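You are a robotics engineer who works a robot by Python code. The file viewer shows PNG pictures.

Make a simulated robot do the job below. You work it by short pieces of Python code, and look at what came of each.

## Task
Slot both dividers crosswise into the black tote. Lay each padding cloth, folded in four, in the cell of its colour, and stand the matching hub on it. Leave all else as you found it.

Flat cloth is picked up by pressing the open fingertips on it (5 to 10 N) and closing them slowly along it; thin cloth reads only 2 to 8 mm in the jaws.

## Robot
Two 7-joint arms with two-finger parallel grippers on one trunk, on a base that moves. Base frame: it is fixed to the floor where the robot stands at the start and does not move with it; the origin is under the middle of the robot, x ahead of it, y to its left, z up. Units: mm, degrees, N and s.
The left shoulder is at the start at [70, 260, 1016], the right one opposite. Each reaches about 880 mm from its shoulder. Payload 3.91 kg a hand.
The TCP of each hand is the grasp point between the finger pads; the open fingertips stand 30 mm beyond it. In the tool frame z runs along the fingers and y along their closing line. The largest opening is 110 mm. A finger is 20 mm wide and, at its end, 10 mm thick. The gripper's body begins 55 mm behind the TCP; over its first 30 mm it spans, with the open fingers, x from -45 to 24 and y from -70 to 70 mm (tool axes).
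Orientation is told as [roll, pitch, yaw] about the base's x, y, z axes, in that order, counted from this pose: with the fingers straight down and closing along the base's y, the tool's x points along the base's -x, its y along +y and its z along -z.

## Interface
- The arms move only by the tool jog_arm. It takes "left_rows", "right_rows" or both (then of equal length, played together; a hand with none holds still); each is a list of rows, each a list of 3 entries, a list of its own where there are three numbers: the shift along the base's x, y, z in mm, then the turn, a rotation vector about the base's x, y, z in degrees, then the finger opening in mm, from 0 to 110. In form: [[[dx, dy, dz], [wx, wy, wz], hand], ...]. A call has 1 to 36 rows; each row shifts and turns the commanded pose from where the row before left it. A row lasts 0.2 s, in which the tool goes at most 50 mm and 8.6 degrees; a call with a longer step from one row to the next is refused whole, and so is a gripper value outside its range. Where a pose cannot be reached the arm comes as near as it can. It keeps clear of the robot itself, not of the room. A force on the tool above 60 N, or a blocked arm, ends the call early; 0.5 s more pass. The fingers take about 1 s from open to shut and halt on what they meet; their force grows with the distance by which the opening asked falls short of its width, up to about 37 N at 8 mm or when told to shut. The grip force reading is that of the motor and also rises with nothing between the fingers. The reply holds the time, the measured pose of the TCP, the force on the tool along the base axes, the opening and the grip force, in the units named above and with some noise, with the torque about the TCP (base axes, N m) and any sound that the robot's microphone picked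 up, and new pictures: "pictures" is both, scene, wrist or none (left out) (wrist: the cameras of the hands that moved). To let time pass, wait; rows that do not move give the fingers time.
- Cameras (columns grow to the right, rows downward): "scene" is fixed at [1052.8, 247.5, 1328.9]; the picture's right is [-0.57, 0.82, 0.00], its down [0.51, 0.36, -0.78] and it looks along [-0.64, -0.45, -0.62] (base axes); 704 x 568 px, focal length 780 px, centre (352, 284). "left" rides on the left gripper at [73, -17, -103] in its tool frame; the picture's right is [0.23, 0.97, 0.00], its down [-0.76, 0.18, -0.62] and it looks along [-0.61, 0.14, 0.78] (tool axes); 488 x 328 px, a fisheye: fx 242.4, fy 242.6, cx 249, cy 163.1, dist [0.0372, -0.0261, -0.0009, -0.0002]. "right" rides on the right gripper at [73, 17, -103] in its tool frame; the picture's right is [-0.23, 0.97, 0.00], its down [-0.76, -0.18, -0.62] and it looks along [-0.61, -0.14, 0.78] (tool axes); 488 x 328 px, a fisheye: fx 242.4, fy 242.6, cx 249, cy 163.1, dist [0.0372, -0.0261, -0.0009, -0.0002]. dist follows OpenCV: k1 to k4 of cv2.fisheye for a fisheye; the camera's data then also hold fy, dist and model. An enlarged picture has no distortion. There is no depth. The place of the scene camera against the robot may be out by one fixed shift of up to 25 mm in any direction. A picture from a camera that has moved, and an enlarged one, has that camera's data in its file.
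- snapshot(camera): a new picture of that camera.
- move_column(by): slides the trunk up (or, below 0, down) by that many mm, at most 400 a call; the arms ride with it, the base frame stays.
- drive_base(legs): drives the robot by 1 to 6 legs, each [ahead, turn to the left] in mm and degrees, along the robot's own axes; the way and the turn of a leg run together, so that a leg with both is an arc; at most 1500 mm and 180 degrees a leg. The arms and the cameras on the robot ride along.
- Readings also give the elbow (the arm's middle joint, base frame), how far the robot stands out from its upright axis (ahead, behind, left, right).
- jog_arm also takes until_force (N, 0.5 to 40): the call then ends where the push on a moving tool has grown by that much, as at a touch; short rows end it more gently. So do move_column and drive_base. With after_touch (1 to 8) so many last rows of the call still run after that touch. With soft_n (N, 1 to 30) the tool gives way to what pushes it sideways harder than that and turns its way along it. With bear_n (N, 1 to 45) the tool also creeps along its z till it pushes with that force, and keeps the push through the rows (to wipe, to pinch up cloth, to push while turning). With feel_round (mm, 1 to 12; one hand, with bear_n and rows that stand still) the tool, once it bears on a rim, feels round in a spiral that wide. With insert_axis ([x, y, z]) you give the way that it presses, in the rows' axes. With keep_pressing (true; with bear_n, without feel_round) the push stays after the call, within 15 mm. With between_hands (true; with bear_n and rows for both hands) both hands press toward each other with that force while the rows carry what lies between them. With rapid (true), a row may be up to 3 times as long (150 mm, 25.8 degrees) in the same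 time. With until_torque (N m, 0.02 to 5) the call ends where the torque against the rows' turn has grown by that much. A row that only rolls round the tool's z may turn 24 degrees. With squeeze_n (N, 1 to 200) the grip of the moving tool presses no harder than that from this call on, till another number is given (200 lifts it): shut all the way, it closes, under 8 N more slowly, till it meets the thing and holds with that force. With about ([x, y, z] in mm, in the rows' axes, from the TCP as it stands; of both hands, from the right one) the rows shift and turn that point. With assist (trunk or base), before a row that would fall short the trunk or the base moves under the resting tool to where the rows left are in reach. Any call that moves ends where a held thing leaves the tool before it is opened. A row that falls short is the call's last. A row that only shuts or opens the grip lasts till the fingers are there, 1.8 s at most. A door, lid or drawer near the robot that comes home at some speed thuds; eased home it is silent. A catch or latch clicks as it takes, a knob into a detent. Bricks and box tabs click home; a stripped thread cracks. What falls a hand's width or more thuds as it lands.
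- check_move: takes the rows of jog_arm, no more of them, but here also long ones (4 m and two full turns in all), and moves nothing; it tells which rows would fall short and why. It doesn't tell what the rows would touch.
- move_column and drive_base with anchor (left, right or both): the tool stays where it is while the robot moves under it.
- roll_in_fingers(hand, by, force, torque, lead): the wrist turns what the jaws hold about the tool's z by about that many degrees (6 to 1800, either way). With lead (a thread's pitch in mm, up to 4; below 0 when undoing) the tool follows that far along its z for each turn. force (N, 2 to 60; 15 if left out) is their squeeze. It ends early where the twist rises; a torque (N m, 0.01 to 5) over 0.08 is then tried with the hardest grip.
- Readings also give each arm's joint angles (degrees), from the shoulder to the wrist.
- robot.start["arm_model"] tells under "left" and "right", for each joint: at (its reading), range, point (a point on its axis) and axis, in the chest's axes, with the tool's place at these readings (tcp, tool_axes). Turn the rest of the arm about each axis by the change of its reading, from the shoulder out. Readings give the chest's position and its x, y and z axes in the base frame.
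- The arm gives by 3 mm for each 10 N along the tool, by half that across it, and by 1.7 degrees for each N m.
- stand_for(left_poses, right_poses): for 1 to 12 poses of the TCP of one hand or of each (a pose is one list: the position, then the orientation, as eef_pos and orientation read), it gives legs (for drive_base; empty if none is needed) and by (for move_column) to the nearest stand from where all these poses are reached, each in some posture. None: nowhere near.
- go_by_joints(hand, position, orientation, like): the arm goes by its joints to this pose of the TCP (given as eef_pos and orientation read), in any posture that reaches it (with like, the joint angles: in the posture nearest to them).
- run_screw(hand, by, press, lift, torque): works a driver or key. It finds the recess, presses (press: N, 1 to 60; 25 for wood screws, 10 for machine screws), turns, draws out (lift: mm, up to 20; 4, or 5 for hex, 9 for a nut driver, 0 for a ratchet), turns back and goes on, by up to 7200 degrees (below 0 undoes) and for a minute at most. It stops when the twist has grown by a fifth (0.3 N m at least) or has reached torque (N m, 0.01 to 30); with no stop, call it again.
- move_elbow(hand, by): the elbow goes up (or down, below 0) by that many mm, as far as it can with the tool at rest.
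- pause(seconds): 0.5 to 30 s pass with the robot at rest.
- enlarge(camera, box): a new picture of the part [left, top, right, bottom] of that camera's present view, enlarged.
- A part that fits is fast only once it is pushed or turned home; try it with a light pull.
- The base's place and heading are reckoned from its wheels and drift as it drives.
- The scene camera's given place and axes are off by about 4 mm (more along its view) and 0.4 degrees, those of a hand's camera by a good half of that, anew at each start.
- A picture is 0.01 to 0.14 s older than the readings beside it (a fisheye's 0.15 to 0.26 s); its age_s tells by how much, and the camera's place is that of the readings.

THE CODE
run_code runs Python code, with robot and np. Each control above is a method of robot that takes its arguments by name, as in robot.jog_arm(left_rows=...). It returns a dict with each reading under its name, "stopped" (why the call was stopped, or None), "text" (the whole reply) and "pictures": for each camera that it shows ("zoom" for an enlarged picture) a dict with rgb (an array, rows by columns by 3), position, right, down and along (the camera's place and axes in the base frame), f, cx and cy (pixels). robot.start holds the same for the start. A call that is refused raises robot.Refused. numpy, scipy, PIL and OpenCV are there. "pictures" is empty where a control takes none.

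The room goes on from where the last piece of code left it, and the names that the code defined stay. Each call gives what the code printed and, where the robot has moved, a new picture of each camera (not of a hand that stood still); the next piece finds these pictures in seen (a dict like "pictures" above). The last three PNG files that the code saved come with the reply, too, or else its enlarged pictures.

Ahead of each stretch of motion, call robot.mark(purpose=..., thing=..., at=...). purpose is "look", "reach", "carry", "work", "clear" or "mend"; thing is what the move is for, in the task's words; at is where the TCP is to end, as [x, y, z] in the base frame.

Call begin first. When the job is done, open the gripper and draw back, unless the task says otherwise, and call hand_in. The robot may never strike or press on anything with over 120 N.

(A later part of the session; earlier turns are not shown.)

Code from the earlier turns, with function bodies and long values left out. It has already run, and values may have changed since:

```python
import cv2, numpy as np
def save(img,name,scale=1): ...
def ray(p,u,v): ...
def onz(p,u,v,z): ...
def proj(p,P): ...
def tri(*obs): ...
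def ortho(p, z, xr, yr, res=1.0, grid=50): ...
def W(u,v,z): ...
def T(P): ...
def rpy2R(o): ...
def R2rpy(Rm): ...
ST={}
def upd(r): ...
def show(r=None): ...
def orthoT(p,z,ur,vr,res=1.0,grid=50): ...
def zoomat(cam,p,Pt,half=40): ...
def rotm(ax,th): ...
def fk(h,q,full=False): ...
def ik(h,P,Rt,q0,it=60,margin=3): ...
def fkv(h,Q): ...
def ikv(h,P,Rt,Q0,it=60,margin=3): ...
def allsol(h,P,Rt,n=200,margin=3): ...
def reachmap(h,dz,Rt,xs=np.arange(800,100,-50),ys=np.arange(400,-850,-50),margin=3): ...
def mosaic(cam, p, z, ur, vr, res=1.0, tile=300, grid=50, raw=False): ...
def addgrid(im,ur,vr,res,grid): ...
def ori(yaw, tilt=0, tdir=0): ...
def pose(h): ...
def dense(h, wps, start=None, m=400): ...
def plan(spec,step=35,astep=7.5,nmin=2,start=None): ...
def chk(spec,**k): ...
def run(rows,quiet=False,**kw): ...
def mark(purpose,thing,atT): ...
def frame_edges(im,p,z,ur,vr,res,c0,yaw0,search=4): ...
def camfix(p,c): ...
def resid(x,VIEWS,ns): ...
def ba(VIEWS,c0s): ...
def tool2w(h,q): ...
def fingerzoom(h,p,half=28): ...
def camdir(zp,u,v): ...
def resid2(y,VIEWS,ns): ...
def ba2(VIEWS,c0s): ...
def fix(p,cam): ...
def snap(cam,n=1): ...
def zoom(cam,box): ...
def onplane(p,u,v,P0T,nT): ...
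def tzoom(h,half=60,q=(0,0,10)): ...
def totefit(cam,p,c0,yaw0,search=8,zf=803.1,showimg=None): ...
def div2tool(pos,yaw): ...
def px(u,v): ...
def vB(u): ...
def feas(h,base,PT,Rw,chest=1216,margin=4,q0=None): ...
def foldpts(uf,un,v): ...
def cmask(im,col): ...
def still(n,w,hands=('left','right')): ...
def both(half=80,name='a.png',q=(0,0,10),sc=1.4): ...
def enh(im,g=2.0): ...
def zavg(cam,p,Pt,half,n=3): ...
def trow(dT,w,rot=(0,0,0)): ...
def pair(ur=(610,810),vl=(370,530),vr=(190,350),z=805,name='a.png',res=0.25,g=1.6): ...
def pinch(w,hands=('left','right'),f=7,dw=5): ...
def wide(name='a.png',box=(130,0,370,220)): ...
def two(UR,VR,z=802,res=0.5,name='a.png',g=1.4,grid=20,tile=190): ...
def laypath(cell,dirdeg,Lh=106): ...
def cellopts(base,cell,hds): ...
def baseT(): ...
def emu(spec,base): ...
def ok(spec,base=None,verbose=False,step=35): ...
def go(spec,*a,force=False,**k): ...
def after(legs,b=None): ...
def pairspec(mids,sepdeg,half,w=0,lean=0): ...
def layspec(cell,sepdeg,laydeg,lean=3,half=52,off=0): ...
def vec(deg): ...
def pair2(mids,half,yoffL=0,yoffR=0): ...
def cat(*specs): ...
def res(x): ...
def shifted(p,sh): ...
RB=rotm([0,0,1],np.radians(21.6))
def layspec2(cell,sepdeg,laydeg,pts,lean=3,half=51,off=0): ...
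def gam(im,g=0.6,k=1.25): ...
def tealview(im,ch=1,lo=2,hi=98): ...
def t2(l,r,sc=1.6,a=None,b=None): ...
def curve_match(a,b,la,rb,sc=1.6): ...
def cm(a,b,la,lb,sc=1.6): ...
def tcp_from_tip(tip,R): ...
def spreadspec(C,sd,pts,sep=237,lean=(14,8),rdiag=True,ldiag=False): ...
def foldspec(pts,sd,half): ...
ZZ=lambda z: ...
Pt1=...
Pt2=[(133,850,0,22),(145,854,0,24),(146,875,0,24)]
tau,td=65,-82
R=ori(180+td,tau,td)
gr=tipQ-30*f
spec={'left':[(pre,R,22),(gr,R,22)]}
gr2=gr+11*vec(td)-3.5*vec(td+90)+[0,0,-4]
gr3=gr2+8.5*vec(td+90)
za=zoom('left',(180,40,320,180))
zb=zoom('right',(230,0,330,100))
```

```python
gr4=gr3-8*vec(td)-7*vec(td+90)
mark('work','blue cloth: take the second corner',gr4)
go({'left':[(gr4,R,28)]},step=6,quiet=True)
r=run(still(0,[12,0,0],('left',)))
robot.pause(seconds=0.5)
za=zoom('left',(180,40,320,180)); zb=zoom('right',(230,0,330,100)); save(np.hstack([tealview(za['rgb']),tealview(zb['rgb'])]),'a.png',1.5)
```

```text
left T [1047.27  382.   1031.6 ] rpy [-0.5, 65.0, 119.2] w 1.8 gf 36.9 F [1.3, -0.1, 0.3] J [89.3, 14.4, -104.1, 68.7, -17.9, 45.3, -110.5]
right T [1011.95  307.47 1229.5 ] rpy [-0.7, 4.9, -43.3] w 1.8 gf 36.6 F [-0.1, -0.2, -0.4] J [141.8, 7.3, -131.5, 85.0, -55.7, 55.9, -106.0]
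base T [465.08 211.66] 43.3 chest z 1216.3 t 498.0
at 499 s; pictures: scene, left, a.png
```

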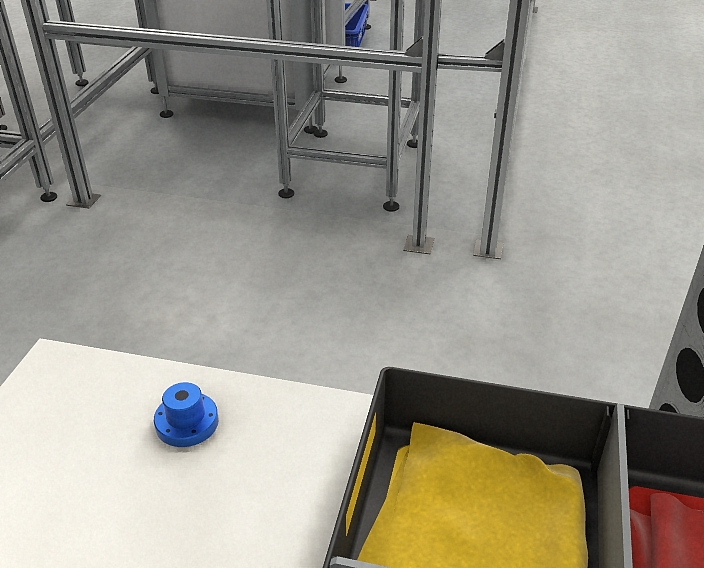

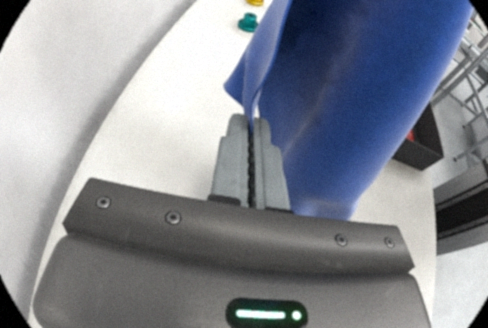

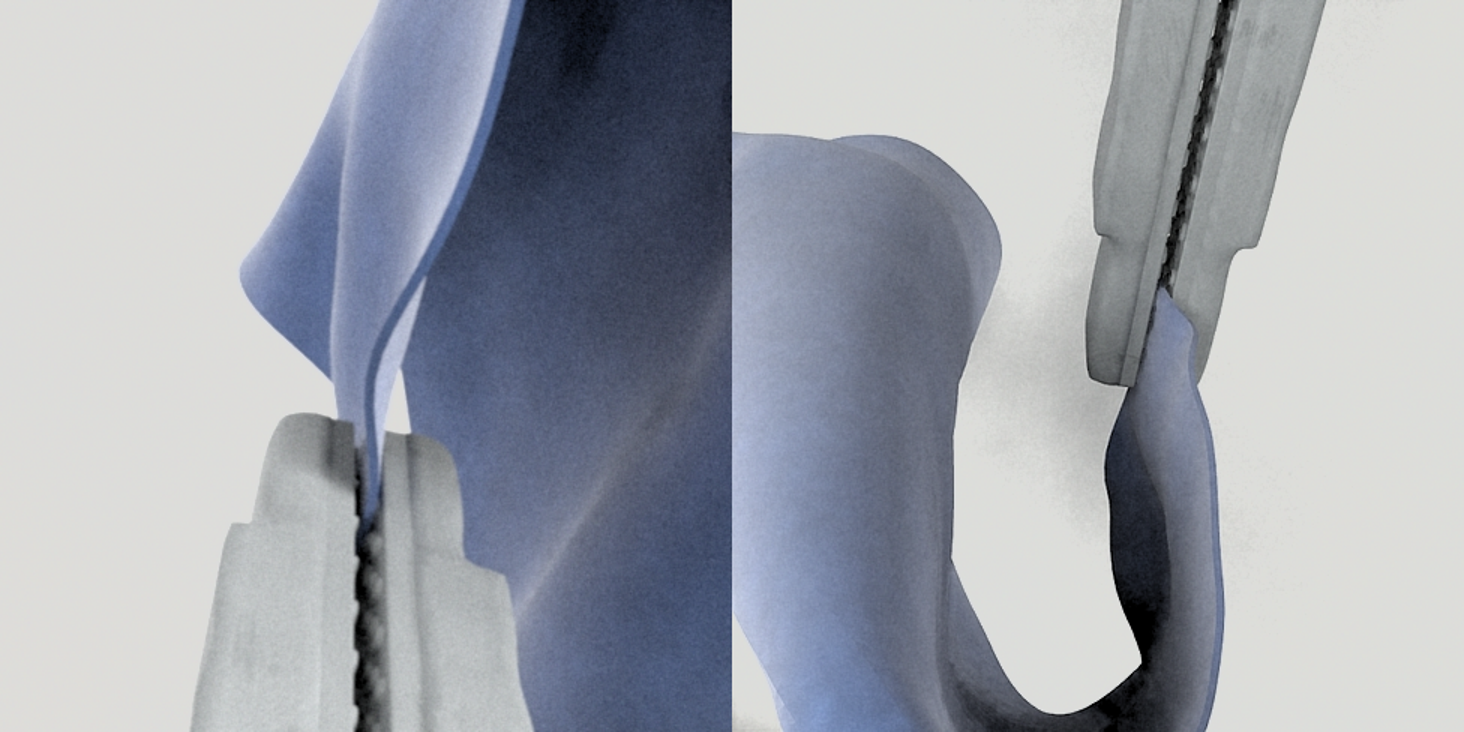

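```python
spec={'right':[],'left':[]}
tr0=np.array([1010,310,1200.]); tl0=pose('left')[0]+30*RB.T@pose('left')[1][:,2]; print(tl0,np.linalg.norm(tl0-tr0))
for tr,tlft,yr,lr,tl in (((1020,308,1185),(1045,420,1020),292,-2,45),((1035,306,1160),(1035,490,1050),287,2,22),((1050,305,1125),(1024,528,1075),283,5,3),((1059,305,1092),(1017,544,1092),280,5,-8)):
    Rr=ori(yr,lr,280); Rl=ori(100,tl,280)
    print(np.linalg.norm(np.array(tr)-tlft))
    spec['right'].append((tcp_from_tip(tr,Rr),Rr,0)); spec['left'].append((tcp_from_tip(tlft,Rl),Rl,0))
assert ok(spec,verbose=True)
mark('work','blue cloth: spread it out',spec['left'][-1][0])
go(spec,step=25)
robot.pause(seconds=0.8)
za=zoom('left',(90,0,400,240)); zb=zoom('right',(90,0,400,240)); save(np.hstack([tealview(za['rgb']),tealview(zb['rgb'])]),'a.png',1.5)
```

```text
[1051.12  355.09 1018.92] 191.08385784767
200.98258631035674
214.37350582569667
230.01086930838724
242.66231681083076
left T [1017.48  540.39 1122.  ] rpy [-0.1, -8.1, 121.8] w 1.8 gf 36.6 F [0.8, -0.7, 0.4] J [123.0, -9.5, -138.9, 57.9, -68.9, 50.4, -131.1]
right T [1058.65  307.26 1121.9 ] rpy [0.0, -5.1, -58.3] w 1.8 gf 36.8 F [0.1, -0.5, 0.2] J [127.2, 2.8, -130.6, 77.8, -67.1, 43.3, -100.1]
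base T [465.04 211.56] 43.3 chest z 1215.4 t 501.7
at 503 s; pictures: scene, right, left, a.png
```

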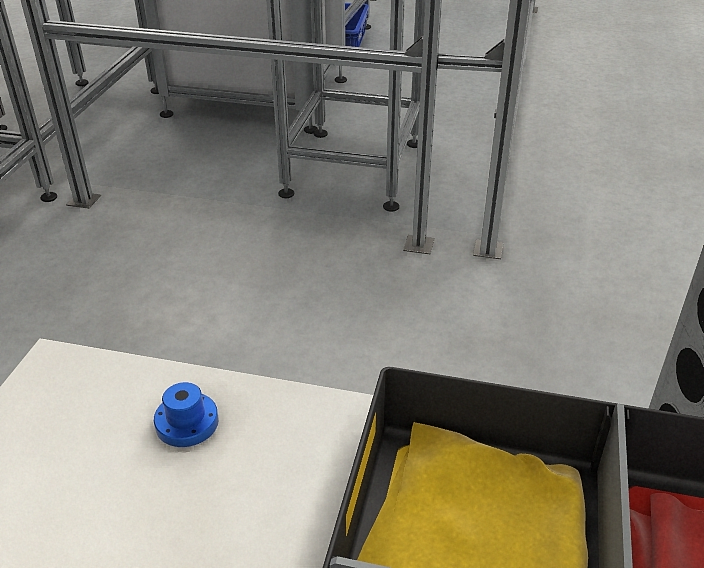

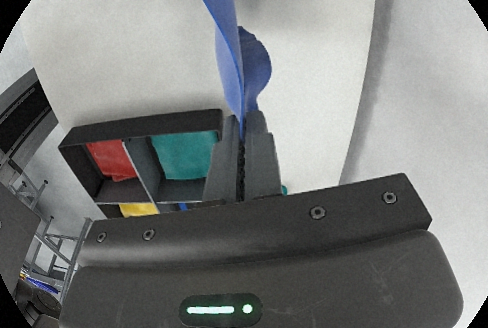

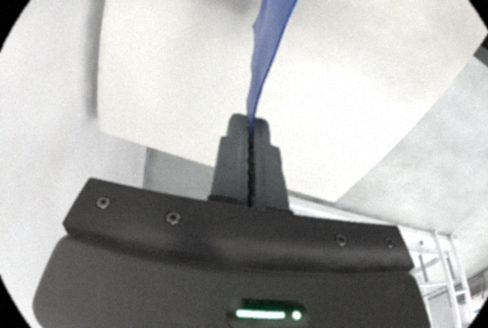

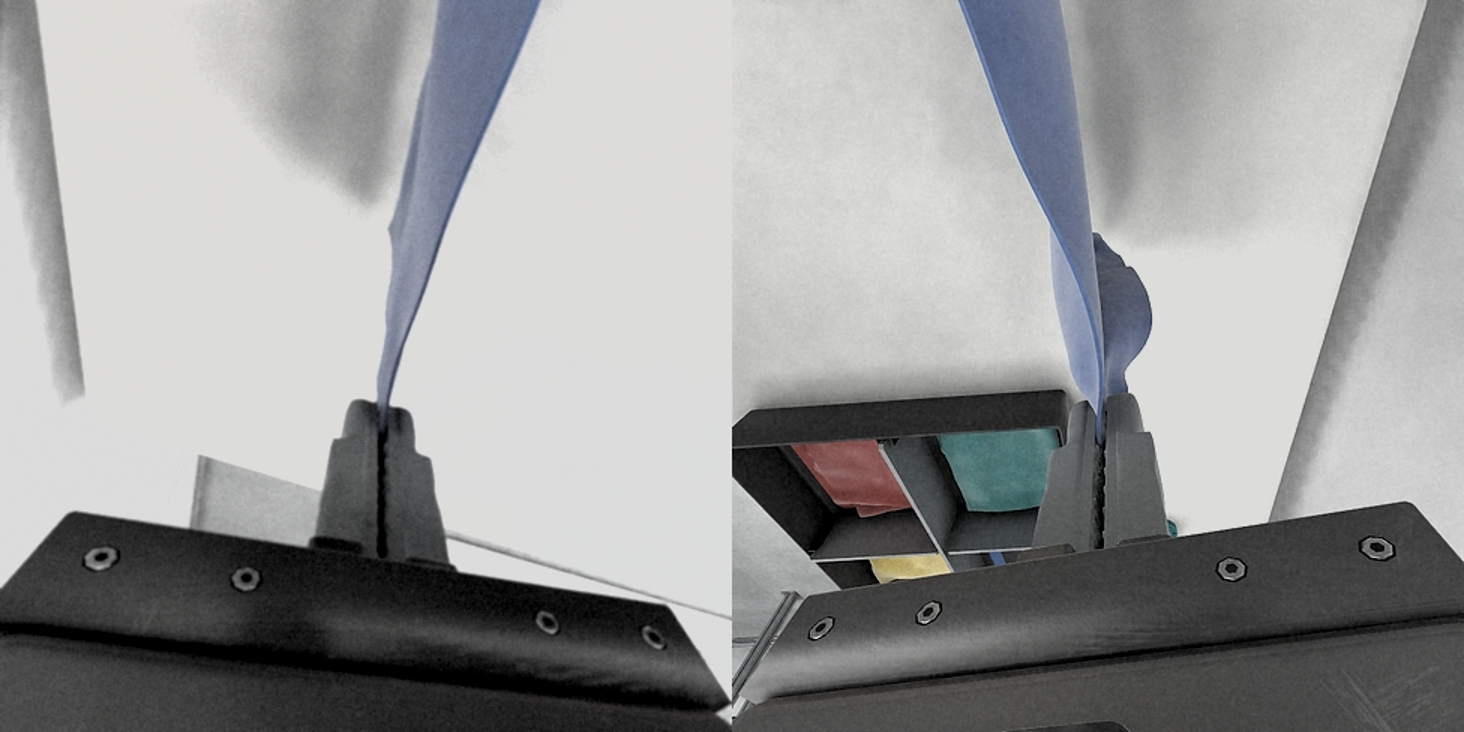

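```python
print([np.round(T(onz(zb,(x-732)/1.5,y/1.5,z))) for x,y,z in ((1098,234,825),(1130,266,880),(1151,315,950),(1140,355,1020))])
print([np.round(T(onz(za,x/1.5,y/1.5,z))) for x,y,z in ((389,229,825),)])
z1=zoom('right',(215,0,295,110)); z2=zoom('left',(215,0,295,110)); save(np.hstack([tealview(z2['rgb']),tealview(z1['rgb'])]),'a.png',1.5)
```

```text
[array([1055.,  308.,  825.]), array([1079.,  298.,  880.]), array([1089.,  287.,  950.]), array([1077.,  294., 1020.])]
[array([1015.,  548.,  825.])]
at 505 s; pictures: a.png
```

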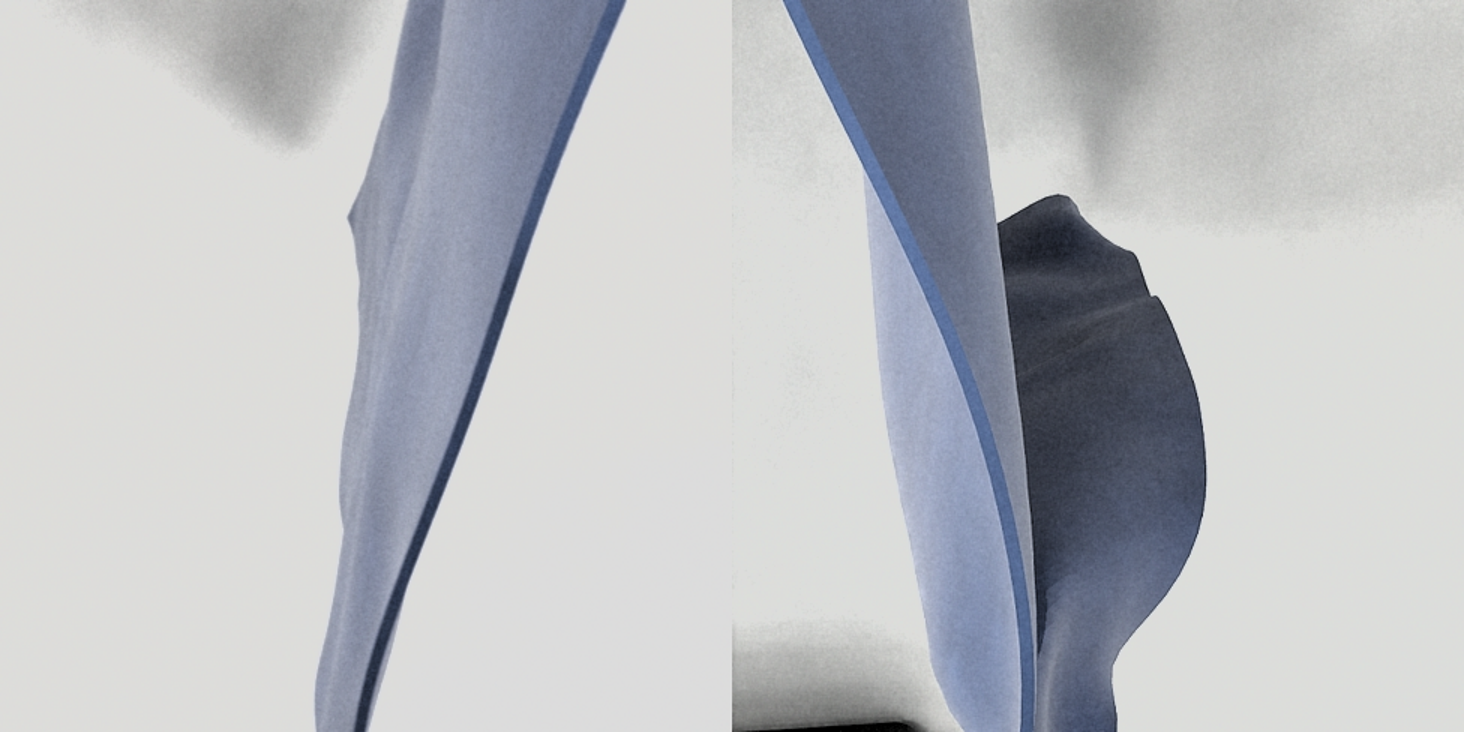

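```python
def spreadspec2(C,sd,pts,sep,lr,ll):
    a=vec(sd-90); sv=vec(sd); S0=np.r_[C[:2],0]+149*a; out={'right':[],'left':[]}
    for s,z,w in pts:
        m=S0-a*s+[0,0,z-30]
        Rr=ori(sd+180,lr,sd+180); Rl=ori(sd,ll,sd)
        out['right'].append((tcp_from_tip(m-sv*sep/2,Rr),Rr,w)); out['left'].append((tcp_from_tip(m+sv*sep/2,Rl),Rl,w))
    return out
C=np.array([897,402,0.]); sd=100; a=vec(sd-90)
S1=spreadspec2(C,sd,[(-4,1120,0),(10,1097,0),(100,1005,0),(200,905,0),(256,853,0),(272,843,0)],251,18,2)
S2=spreadspec2(C,sd,[(285,843,22),(303,845,28)],251,18,2)
print([np.round(w[0]) for w in S1['right']]); assert ok(cat(S1,S2),verbose=True)
mark('work','blue cloth: lay it out flat',S1['right'][-1][0])
go({h:v[:1] for h,v in S1.items()},astep=5)
robot.pause(seconds=0.6)
z1=zoom('right',(180,0,330,150)); z2=zoom('left',(180,0,330,150)); save(np.hstack([tealview(z2['rgb']),tealview(z1['rgb'])]),'a.png',1.3)
```

```text
[array([1068.,  314., 1119.]), array([1054.,  312., 1096.]), array([ 965.,  296., 1004.]), array([867., 279., 904.]), array([812., 269., 852.]), array([796., 266., 842.])]
left T [1025.82  550.32 1120.4 ] rpy [-0.3, -2.2, 121.6] w 1.8 gf 36.9 F [0.5, -0.2, -0.1] J [121.6, -6.1, -137.6, 56.1, -66.2, 51.9, -132.2]
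right T [1066.87  314.44 1118.3 ] rpy [0.1, -17.8, -58.4] w 1.8 gf 37.3 F [-0.2, -0.3, 0.0] J [125.6, -11.4, -143.7, 65.3, -73.1, 52.8, -109.4]
base T [465.08 211.66] 43.3 chest z 1215.4 t 506.0
at 507 s; pictures: scene, right, left, a.png
```

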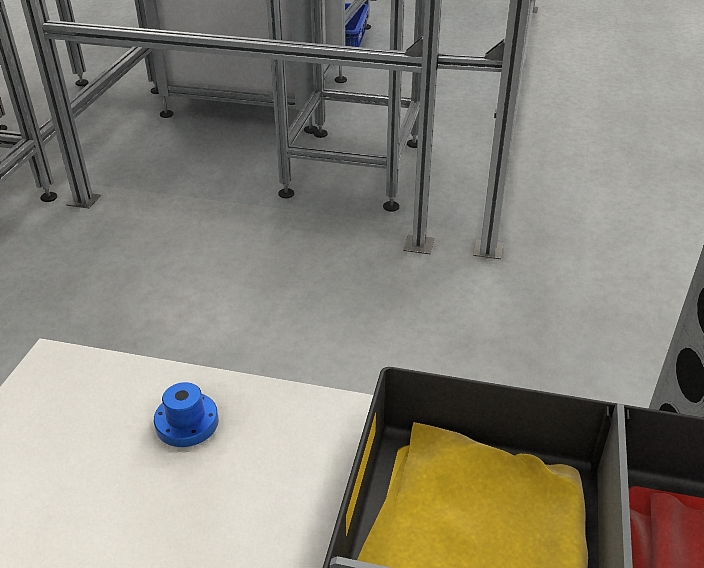

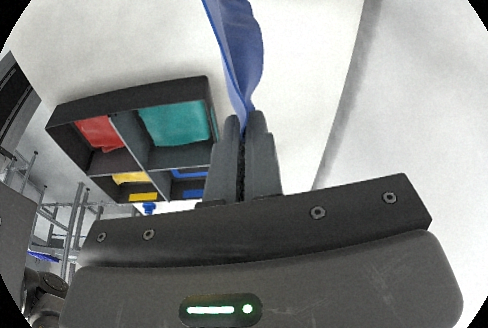

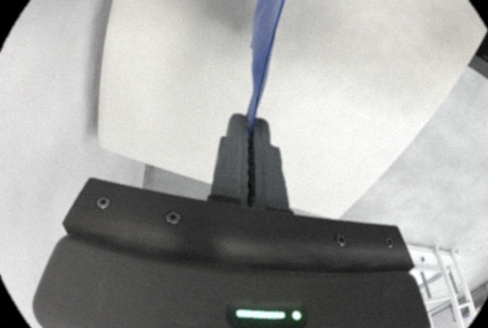

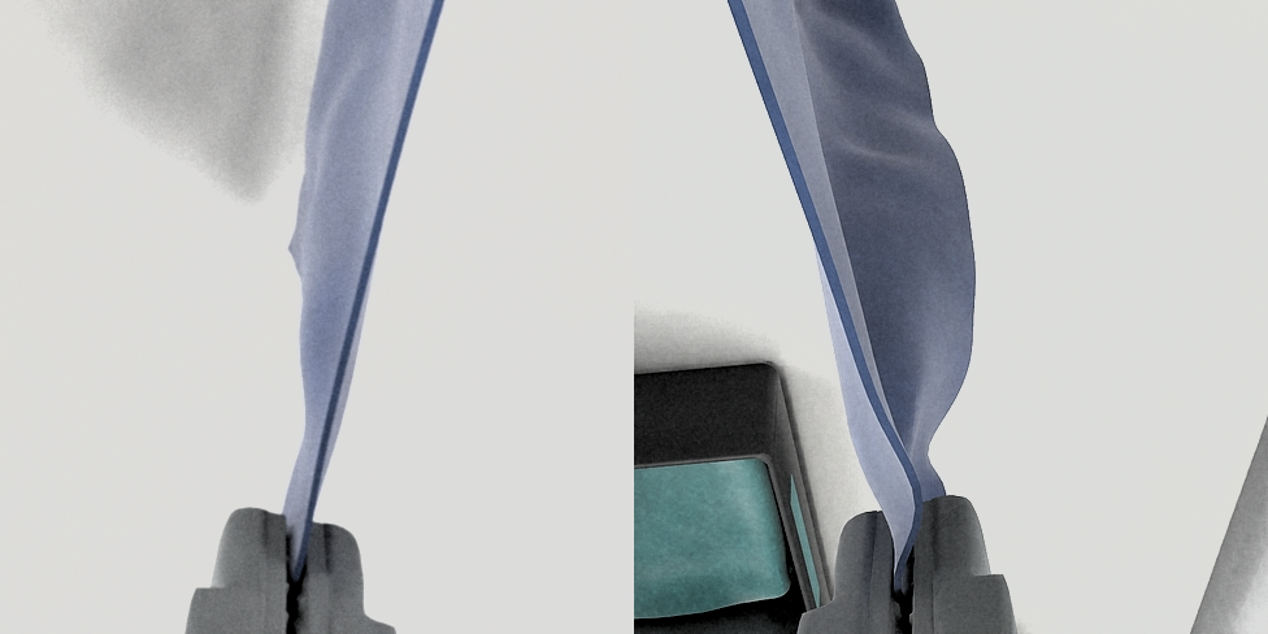

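```python
S1=spreadspec2(C,sd,[(10,1097,0),(100,1005,0),(200,905,0),(256,853,0),(272,843,0)],260,18,2)
S2=spreadspec2(C,sd,[(285,843,22),(303,845,28)],260,18,2)
go(S1,step=22)
mark('clear','blue cloth',S2['right'][-1][0])
go(S2,step=6,quiet=True)
Cc=C-15*a
pR=Cc+129*a; pL=Cc-129*a
spec={'right':[(np.r_[S2['right'][-1][0][:2],885],None,40),(np.array([900,300,935]),ori(235,6,280),42),(np.r_[pR[:2],930],ori(190),42)],
      'left':[(np.r_[S2['left'][-1][0][:2],885],None,40),(np.array([735,450,930]),ori(145),42),(np.r_[pL[:2],930],ori(190),42)]}
mark('reach','blue cloth: ends of the middle line',pR+[0,0,832])
go(spec)
robot.pause(seconds=0.6)
two((690,1090),(200,600),res=0.6,g=1.1)
```

```text
left T [754.04 507.13 843.3 ] rpy [0.1, -1.4, 121.6] w 1.8 gf 36.9 F [2.6, -3.5, 0.2] J [95.2, 17.2, -125.1, 125.9, -60.5, -14.6, -88.3]
right T [797.48 262.35 842.5 ] rpy [-0.1, -17.9, -58.5] w 1.8 gf 37.0 F [-1.8, 2.7, -0.1] J [95.2, -10.5, -124.3, 116.6, -68.5, 2.4, -44.9]
base T [465.08 211.66] 43.3 chest z 1216.0 t 512.3
left T [755.31 376.7  930.1 ] rpy [0.2, -0.3, -148.4] w 40.6 gf 0.0 F [0.6, -0.6, 0.5] J [107.1, -2.1, -114.5, 129.8, -59.6, -1.7, 26.0]
right T [1009.67  420.98  929.8 ] rpy [0.2, 0.0, -148.3] w 40.6 gf 0.0 F [0.1, -0.4, 0.0] J [98.8, -6.1, -115.3, 65.1, -69.7, 18.8, -5.9]
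base T [465.04 211.56] 43.3 chest z 1215.8 t 517.2
at 518 s; pictures: scene, right, left, a.png
```

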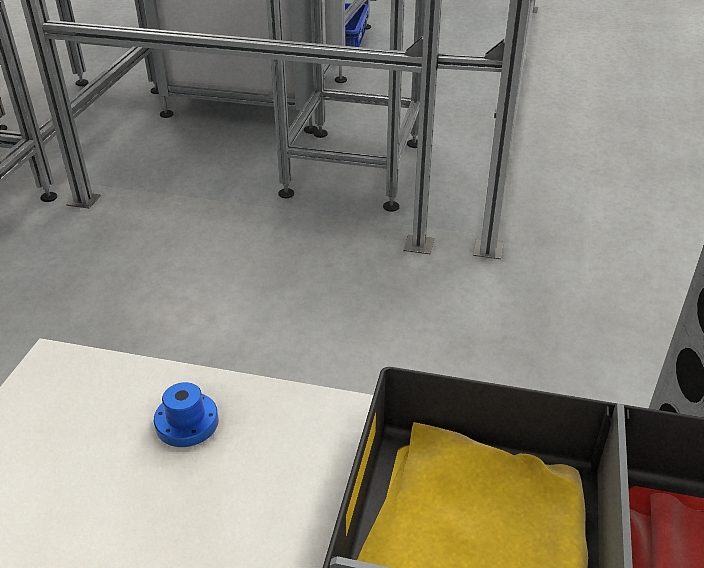

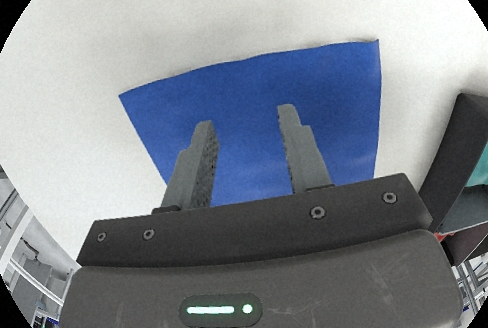

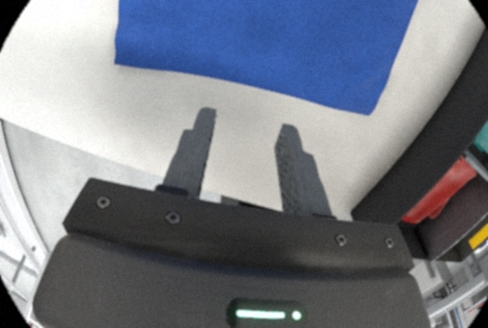

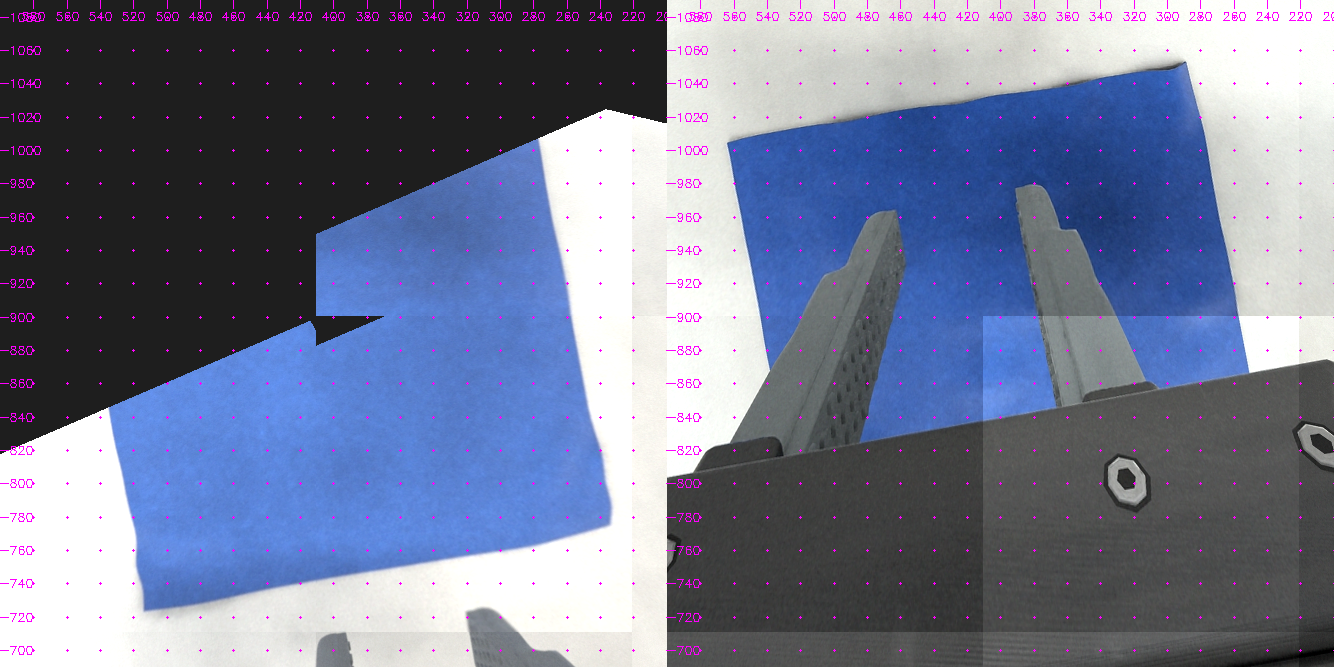

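```python
pL=np.array([765,377.1]); pR=np.array([1011.8,423.4]); yw=190.6
go({'left':[(np.r_[pL,875],ori(yw),42),(np.r_[pL,836],ori(yw),42)],'right':[(np.r_[pR,875],ori(yw),42),(np.r_[pR,836],ori(yw),42)]},step=25,quiet=True)
mark('work','blue cloth: first fold',np.r_[pR,832])
r=run(still(0,[42]*4+[37,32,27,22,17,12,6,0,0,0]),bear_n=7)
m0=np.r_[(pL+pR)/2,0]; m1=np.array([872,450,0.]); d=vec(280.6); hf=np.linalg.norm(pL-pR)/2
up=foldspec([(m0+ZZ(870),0),(m0*0.6+m1*0.4+ZZ(940),0),(m1+ZZ(980),0)],yw,hf)
lay=foldspec([(m1+23*d+ZZ(957),0),(m1+113*d+ZZ(868),0),(m1+136*d+ZZ(843),0)],yw,hf)
rel=foldspec([(m1+149*d+ZZ(843),24),(m1+167*d+ZZ(846),30)],yw,hf)
print(hf,ok(cat(up,lay,rel),verbose=True))
```

```text
left T [764.47 376.2  831.6 ] rpy [0.0, 0.4, -147.6] w 2.3 gf 37.0 F [1.0, -0.1, 6.7] J [93.4, -4.3, -123.1, 119.6, -58.8, -13.1, 18.6]
right T [1012.01  423.6   831.3 ] rpy [-0.2, 0.0, -148.0] w 2.3 gf 34.4 F [0.1, -0.9, 7.1] J [88.1, -9.1, -120.5, 55.5, -63.2, 15.1, -10.2]
base T [465.08 211.66] 43.3 chest z 1215.8 t 522.3
125.55270805522274 True
at 522 s; pictures: scene, right, left
```

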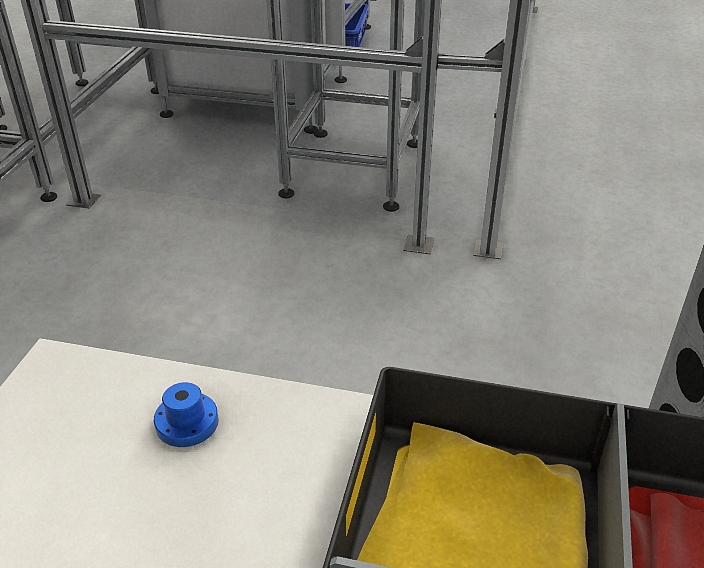

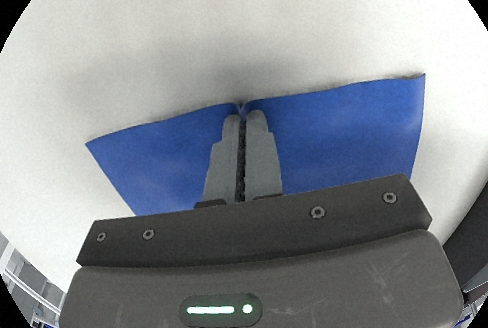

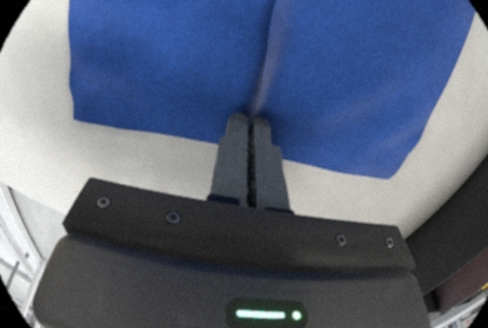

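```python
go(up,step=22)
assert min(ST['left']['w'] if isinstance(ST.get('left'),dict) and 'w' in ST['left'] else 2,2)>1
robot.pause(seconds=0.5)
za=zoom('left',(120,0,370,200)); zb=zoom('right',(120,0,370,200)); save(np.hstack([tealview(za['rgb']),tealview(zb['rgb'])]),'b.png',1.2)
go(lay,step=16)
mark('clear','blue cloth',rel['right'][-1][0])
go(rel,step=6,quiet=True)
M=m1+76*d
pR=M+d*55; pL=M-d*55
spec={'right':[(np.r_[rel['right'][-1][0][:2],890],None,50),(np.r_[pR[:2]+[35,0],925],ori(125),90),(np.r_[pR[:2],930],ori(100.6),104)],
      'left':[(np.r_[rel['left'][-1][0][:2],890],None,50),(np.r_[pL[:2]+[-40,0],925],ori(255),90),(np.r_[pL[:2],930],ori(280.6),104)]}
mark('reach','blue cloth: middle of the strip',np.r_[pR[:2],832])
go(spec)
robot.pause(seconds=0.6)
two((700,1060),(250,500),res=0.5,g=1.1)
```

```text
left T [749.21 427.84 977.5 ] rpy [0.0, -0.1, -148.2] w 2.3 gf 37.1 F [0.9, -0.8, 0.4] J [113.1, 8.1, -111.6, 136.1, -61.3, 3.7, 23.2]
right T [995.45 473.07 976.4 ] rpy [-0.2, -0.1, -148.0] w 2.3 gf 34.2 F [0.0, -0.1, 0.0] J [103.1, -15.8, -117.6, 52.9, -71.8, 28.7, -8.5]
base T [465.04 211.56] 43.3 chest z 1216.1 t 524.4
left T [773.42 293.39 843.6 ] rpy [-0.1, -0.1, -147.6] w 2.3 gf 37.1 F [0.9, -0.5, 0.8] J [92.5, -15.3, -116.7, 111.7, -63.5, -7.4, 23.8]
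right T [1020.03  339.55  843.1 ] rpy [0.3, -0.1, -147.4] w 2.3 gf 33.9 F [0.0, -0.2, 0.3] J [91.6, 5.4, -118.4, 77.1, -63.0, 7.7, -6.3]
base T [465.04 211.56] 43.3 chest z 1215.6 t 529.3
left T [875.68 429.18 930.2 ] rpy [0.0, 0.1, -58.2] w 105.0 gf 0.1 F [0.8, -0.5, 0.5] J [101.3, 5.5, -110.7, 104.7, -68.4, 6.0, 87.0]
right T [896.01 320.78 930.  ] rpy [0.0, 0.0, 121.9] w 104.8 gf 0.0 F [-0.2, -0.2, -0.1] J [100.4, 7.8, -109.0, 110.8, -70.0, 3.5, 113.2]
base T [465.08 211.66] 43.3 chest z 1216.3 t 534.8
at 535 s; pictures: scene, right, left, b.png, a.png
```

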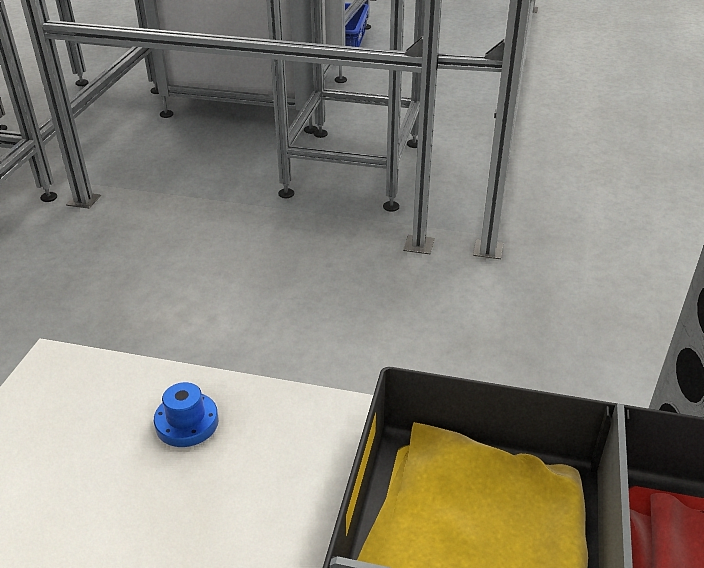

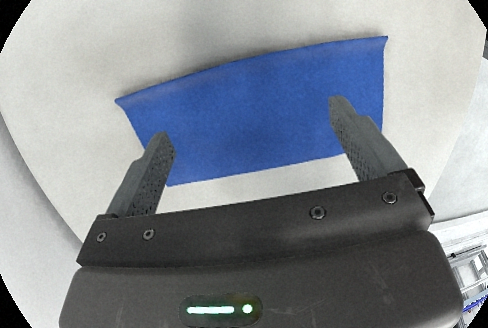

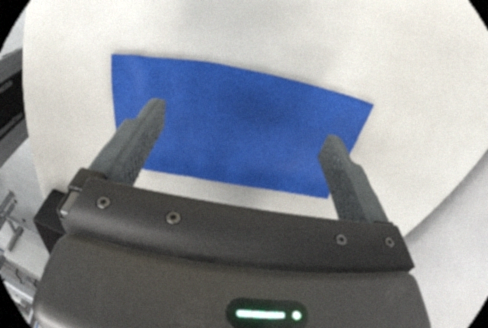

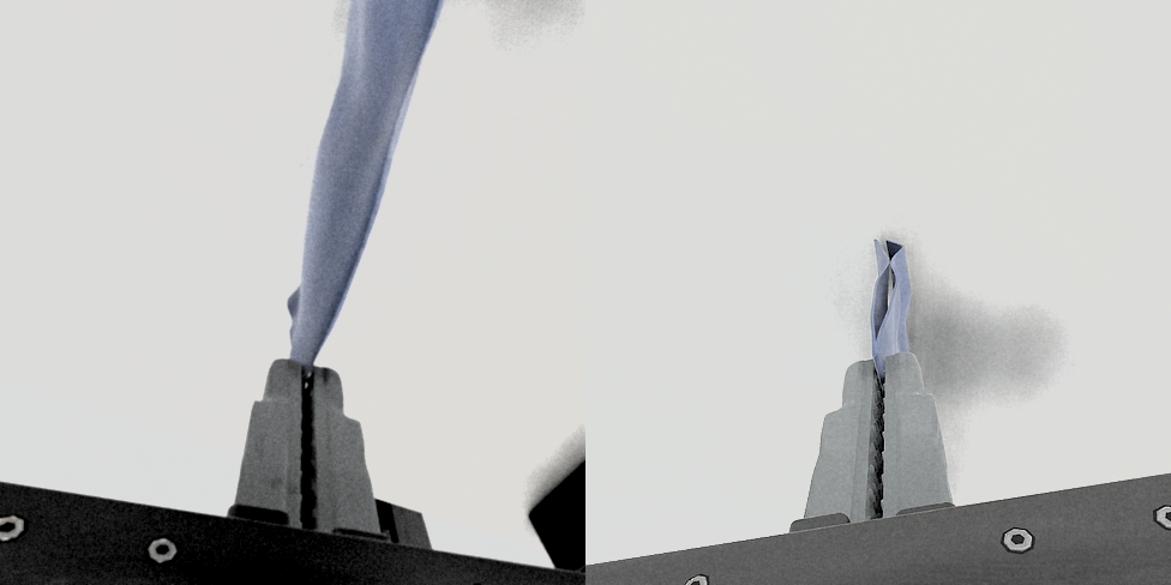

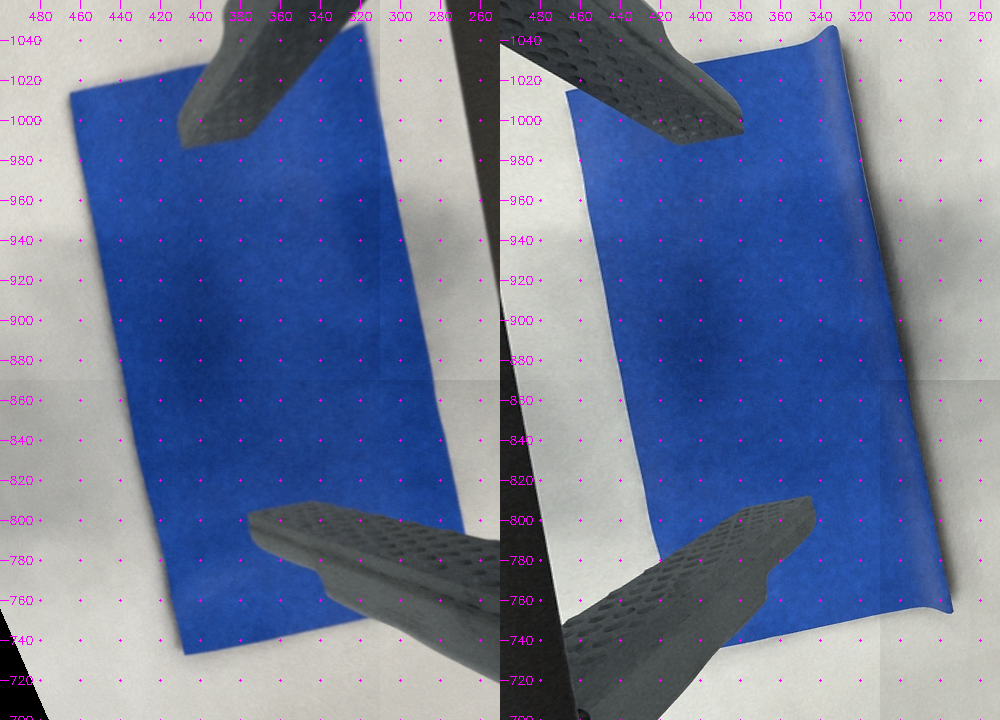

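```python
pL=np.array([877.2,418.3]); pR=np.array([897.2,316.3])
go({'left':[(np.r_[pL,880],ori(281),100),(np.r_[pL,837],ori(281),100)],'right':[(np.r_[pR,880],ori(101),100),(np.r_[pR,837],ori(101),100)]},step=25,quiet=True)
mark('work','blue cloth: second fold',np.r_[pR,832])
r=run(still(0,[100]*5+[92,84,76,68,60,52,44,36,28,20,12,6,0,0]),bear_n=8)
robot.pause(seconds=0.5); both(60)
```

```text
left T [877.56 417.89 832.6 ] rpy [0.4, 0.0, -57.2] w 5.7 gf 4.3 F [1.8, -1.5, 7.1] J [90.6, 1.9, -116.8, 96.8, -63.2, -2.8, 83.7]
right T [895.88 316.64 831.8 ] rpy [0.0, -0.5, 123.0] w 6.5 gf 4.2 F [-0.4, 1.2, 7.9] J [89.5, 6.8, -115.6, 104.0, -64.7, -6.5, 106.1]
base T [465.08 211.66] 43.3 chest z 1215.3 t 548.2
at 549 s; pictures: scene, right, left, a.png
```

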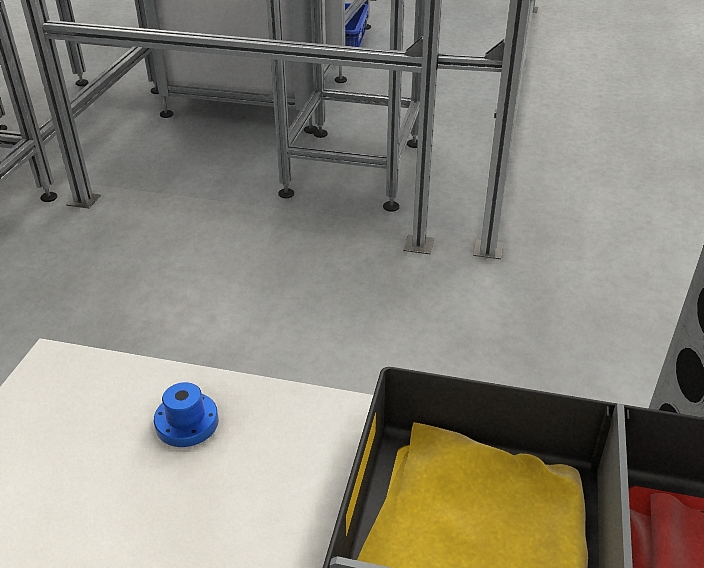

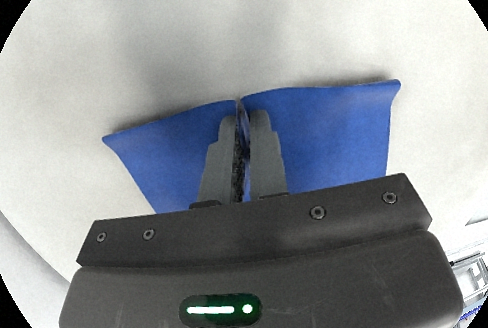

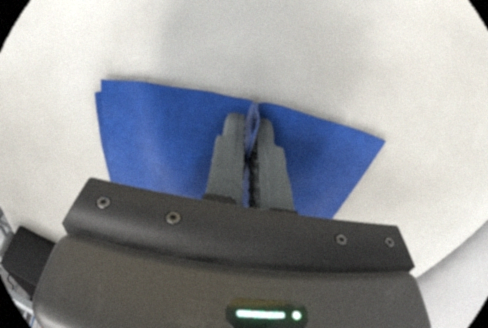

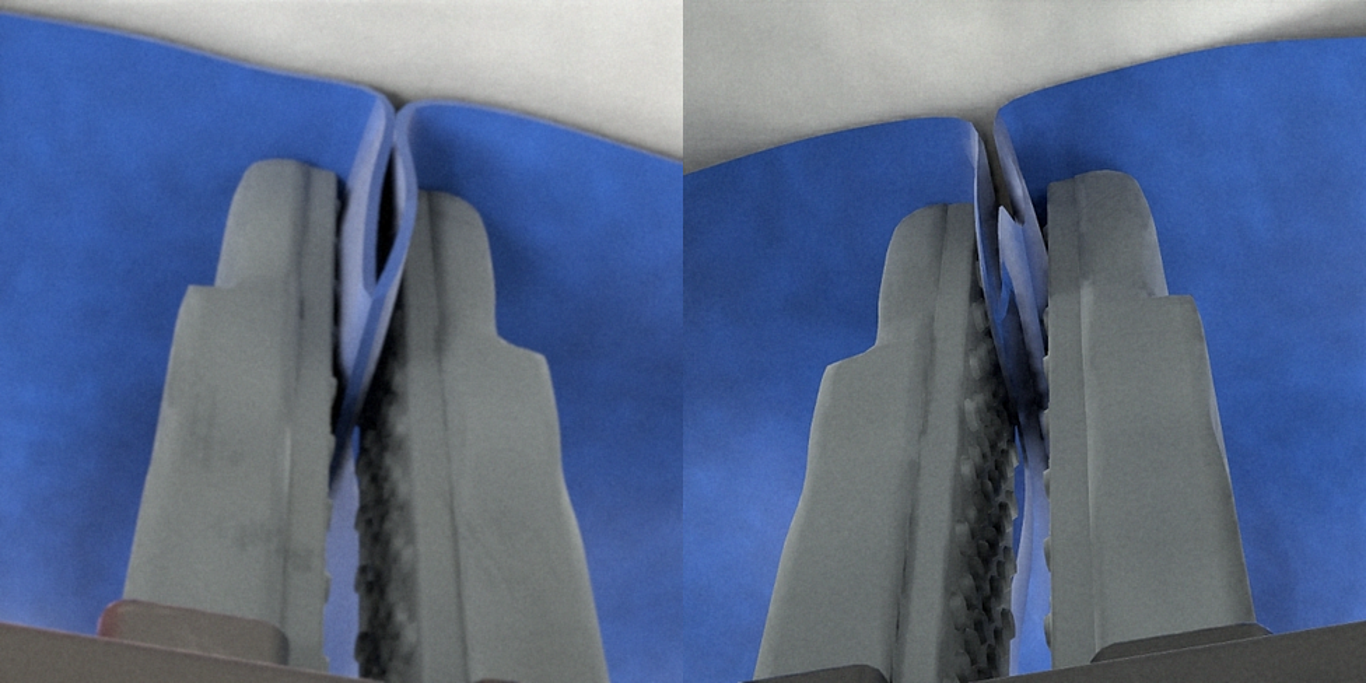

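```python
print(r['stopped'], r['text'][:300], '...', r['text'][-400:])
r=run(still(0,[0,0,0]))
```

```text
None time_s: 548.2
left_eef_pos: [662.1, 711.6, 832.6]
left_orientation: [0.4, 0.0, -57.2]
left_wrist_force: [1.8, -1.5, 7.1]
left_mean force: [1.04, -1.06, 7.59]
left_ft_torque: [0.06, 0.1, -0.01]
left_width: 5.7
left_finger_force: 4.3
left_joint angles: [90.6, 1.9, -116.8, 96.8, -63.2, -2.8, 83.7]
left ... 0, 477.0, 1199.0]
left joints allow a turn about the tool's z of: [170.0, -90.0]
right joints allow a turn about the tool's z of: [70.0, -170.0]
trunk travel left (down, up): [-726.0, 214.0]
robot x, y, heading: [354.5, 368.0, 43.3]
stands out: [520.0, 280.0, 330.0, 350.0]
chest position: [352.3, 370.8, 1215.3]
chest axes: [[0.7289, 0.6846, 0.0008], [-0.6846, 0.7289, 0.0], [-0.0006, -0.0005, 1.0]]
left T [877.56 417.89 832.6 ] rpy [0.5, 0.0, -57.2] w 5.7 gf 3.6 F [1.5, -1.4, 7.5] J [90.6, 1.9, -116.8, 96.8, -63.2, -2.9, 83.7]
right T [895.84 316.55 831.8 ] rpy [0.0, -0.5, 123.0] w 6.5 gf 3.9 F [-0.3, 1.2, 7.8] J [89.5, 6.8, -115.6, 104.0, -64.7, -6.5, 106.1]
base T [465.08 211.66] 43.3 chest z 1215.3 t 549.4
at 549 s; pictures: scene
```

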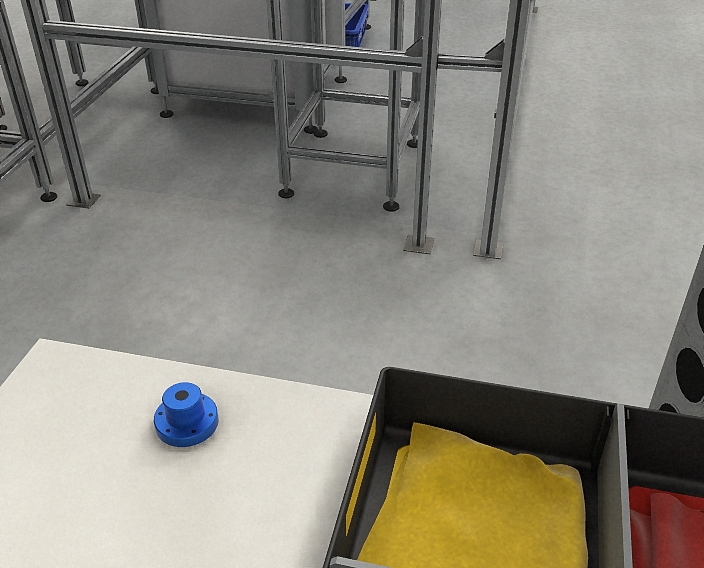

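```python
r=run(still(0,[0,0,0,0,0]),squeeze_n=30)
r=robot.pause(seconds=0.6); upd(r); show(r)
```

```text
left T [878.04 418.03 832.5 ] rpy [0.1, -0.1, -57.2] w 4.2 gf 32.4 F [1.4, -1.0, 9.5] J [90.5, 2.0, -116.8, 96.4, -63.2, -2.4, 83.3]
right T [896.1 317.2 831.9] rpy [-0.1, -0.1, 123.0] w 4.7 gf 27.9 F [0.0, -0.1, 7.7] J [89.6, 6.4, -115.6, 103.6, -65.0, -6.3, 106.1]
base T [465.08 211.66] 43.3 chest z 1215.3 t 550.5
left T [878.04 418.03 832.5 ] rpy [0.1, -0.1, -57.2] w 4.2 gf 33.1 F [1.6, -1.3, 9.4] J [90.5, 2.0, -116.8, 96.4, -63.2, -2.4, 83.3]
right T [896.1 317.2 831.9] rpy [-0.1, 0.0, 123.0] w 4.7 gf 27.1 F [0.2, -0.1, 7.6] J [89.6, 6.4, -115.6, 103.6, -65.0, -6.3, 106.1]
base T [465.08 211.66] 43.3 chest z 1215.3 t 551.1
at 551 s; pictures: scene
```

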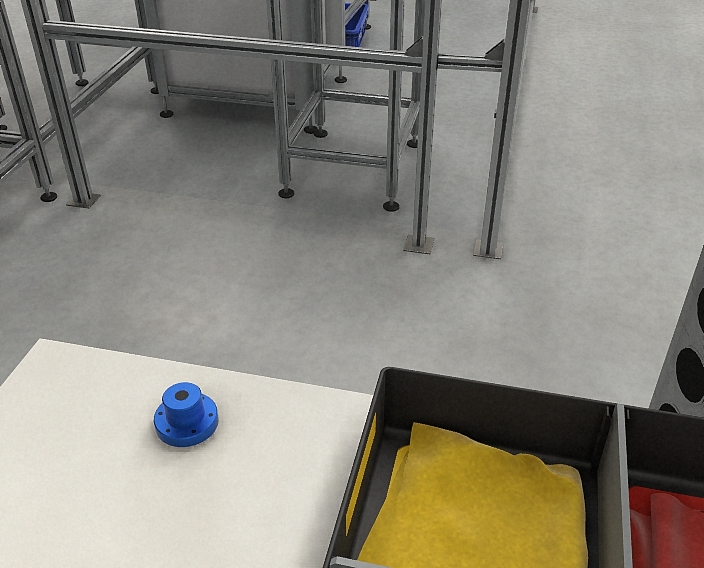

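```python
b0=baseT(); cb=np.array([909.3,-137.4])
for hd in (-31,-35,-39,-43):
    tg=np.array([b0[0],b0[1],hd])
    print(hd,[ (sp,ly,ok(cat(layspec2(cb,sp,ly,[(91,1050,0,0)]+Pt1,half=50.5),layspec2(cb,sp,ly,Pt2,half=50.5)),base=tg)) for sp,ly in ((90,0),(90,180),(0,90),(0,-90))])
```

```text
-31 [(90, 0, True), (90, 180, True), (0, 90, False), (0, -90, False)]
-35 [(90, 0, True), (90, 180, True), (0, 90, True), (0, -90, False)]
-39 [(90, 0, False), (90, 180, True), (0, 90, True), (0, -90, False)]
-43 [(90, 0, False), (90, 180, True), (0, 90, True), (0, -90, False)]
at 552 s; pictures: scene
```

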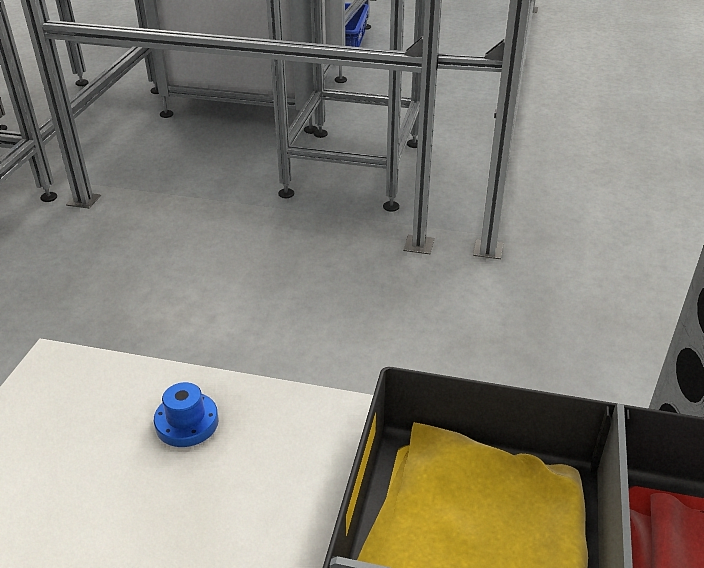

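```python
tgt=np.array([b0[0],b0[1],-33.])
mid=(pose('left')[0]+pose('right')[0])/2; half=np.linalg.norm(pose('left')[0]-pose('right')[0])/2; print(half)
up=pairspec([(mid[0],mid[1],895),(mid[0],mid[1],965)],100.5,half-0.4)
pre=emu(pairspec([(868,-110,1048)],90,50.3,lean=3),tgt)
assert ok(cat(up,pre),verbose=True)
mark('carry','blue cloth to the blue cell',[cb[0],cb[1],1048])
go(cat(up,pre),step=22)
robot.pause(seconds=0.6)
wide()
```

```text
51.2151832955814
left T [ 917.6   384.83 1044.5 ] rpy [0.1, -3.0, -13.7] w 4.2 gf 33.3 F [2.7, -1.3, 0.7] J [113.8, 0.1, -105.5, 96.6, -69.5, 19.8, 130.6]
right T [1002.92  324.06 1045.2 ] rpy [0.3, -2.9, 166.1] w 4.7 gf 27.2 F [-2.2, 0.2, 0.0] J [115.7, 11.0, -115.3, 92.1, -66.8, 26.7, 48.1]
base T [465.04 211.56] 43.3 chest z 1216.5 t 554.7
at 556 s; pictures: scene, right, left, a.png
```

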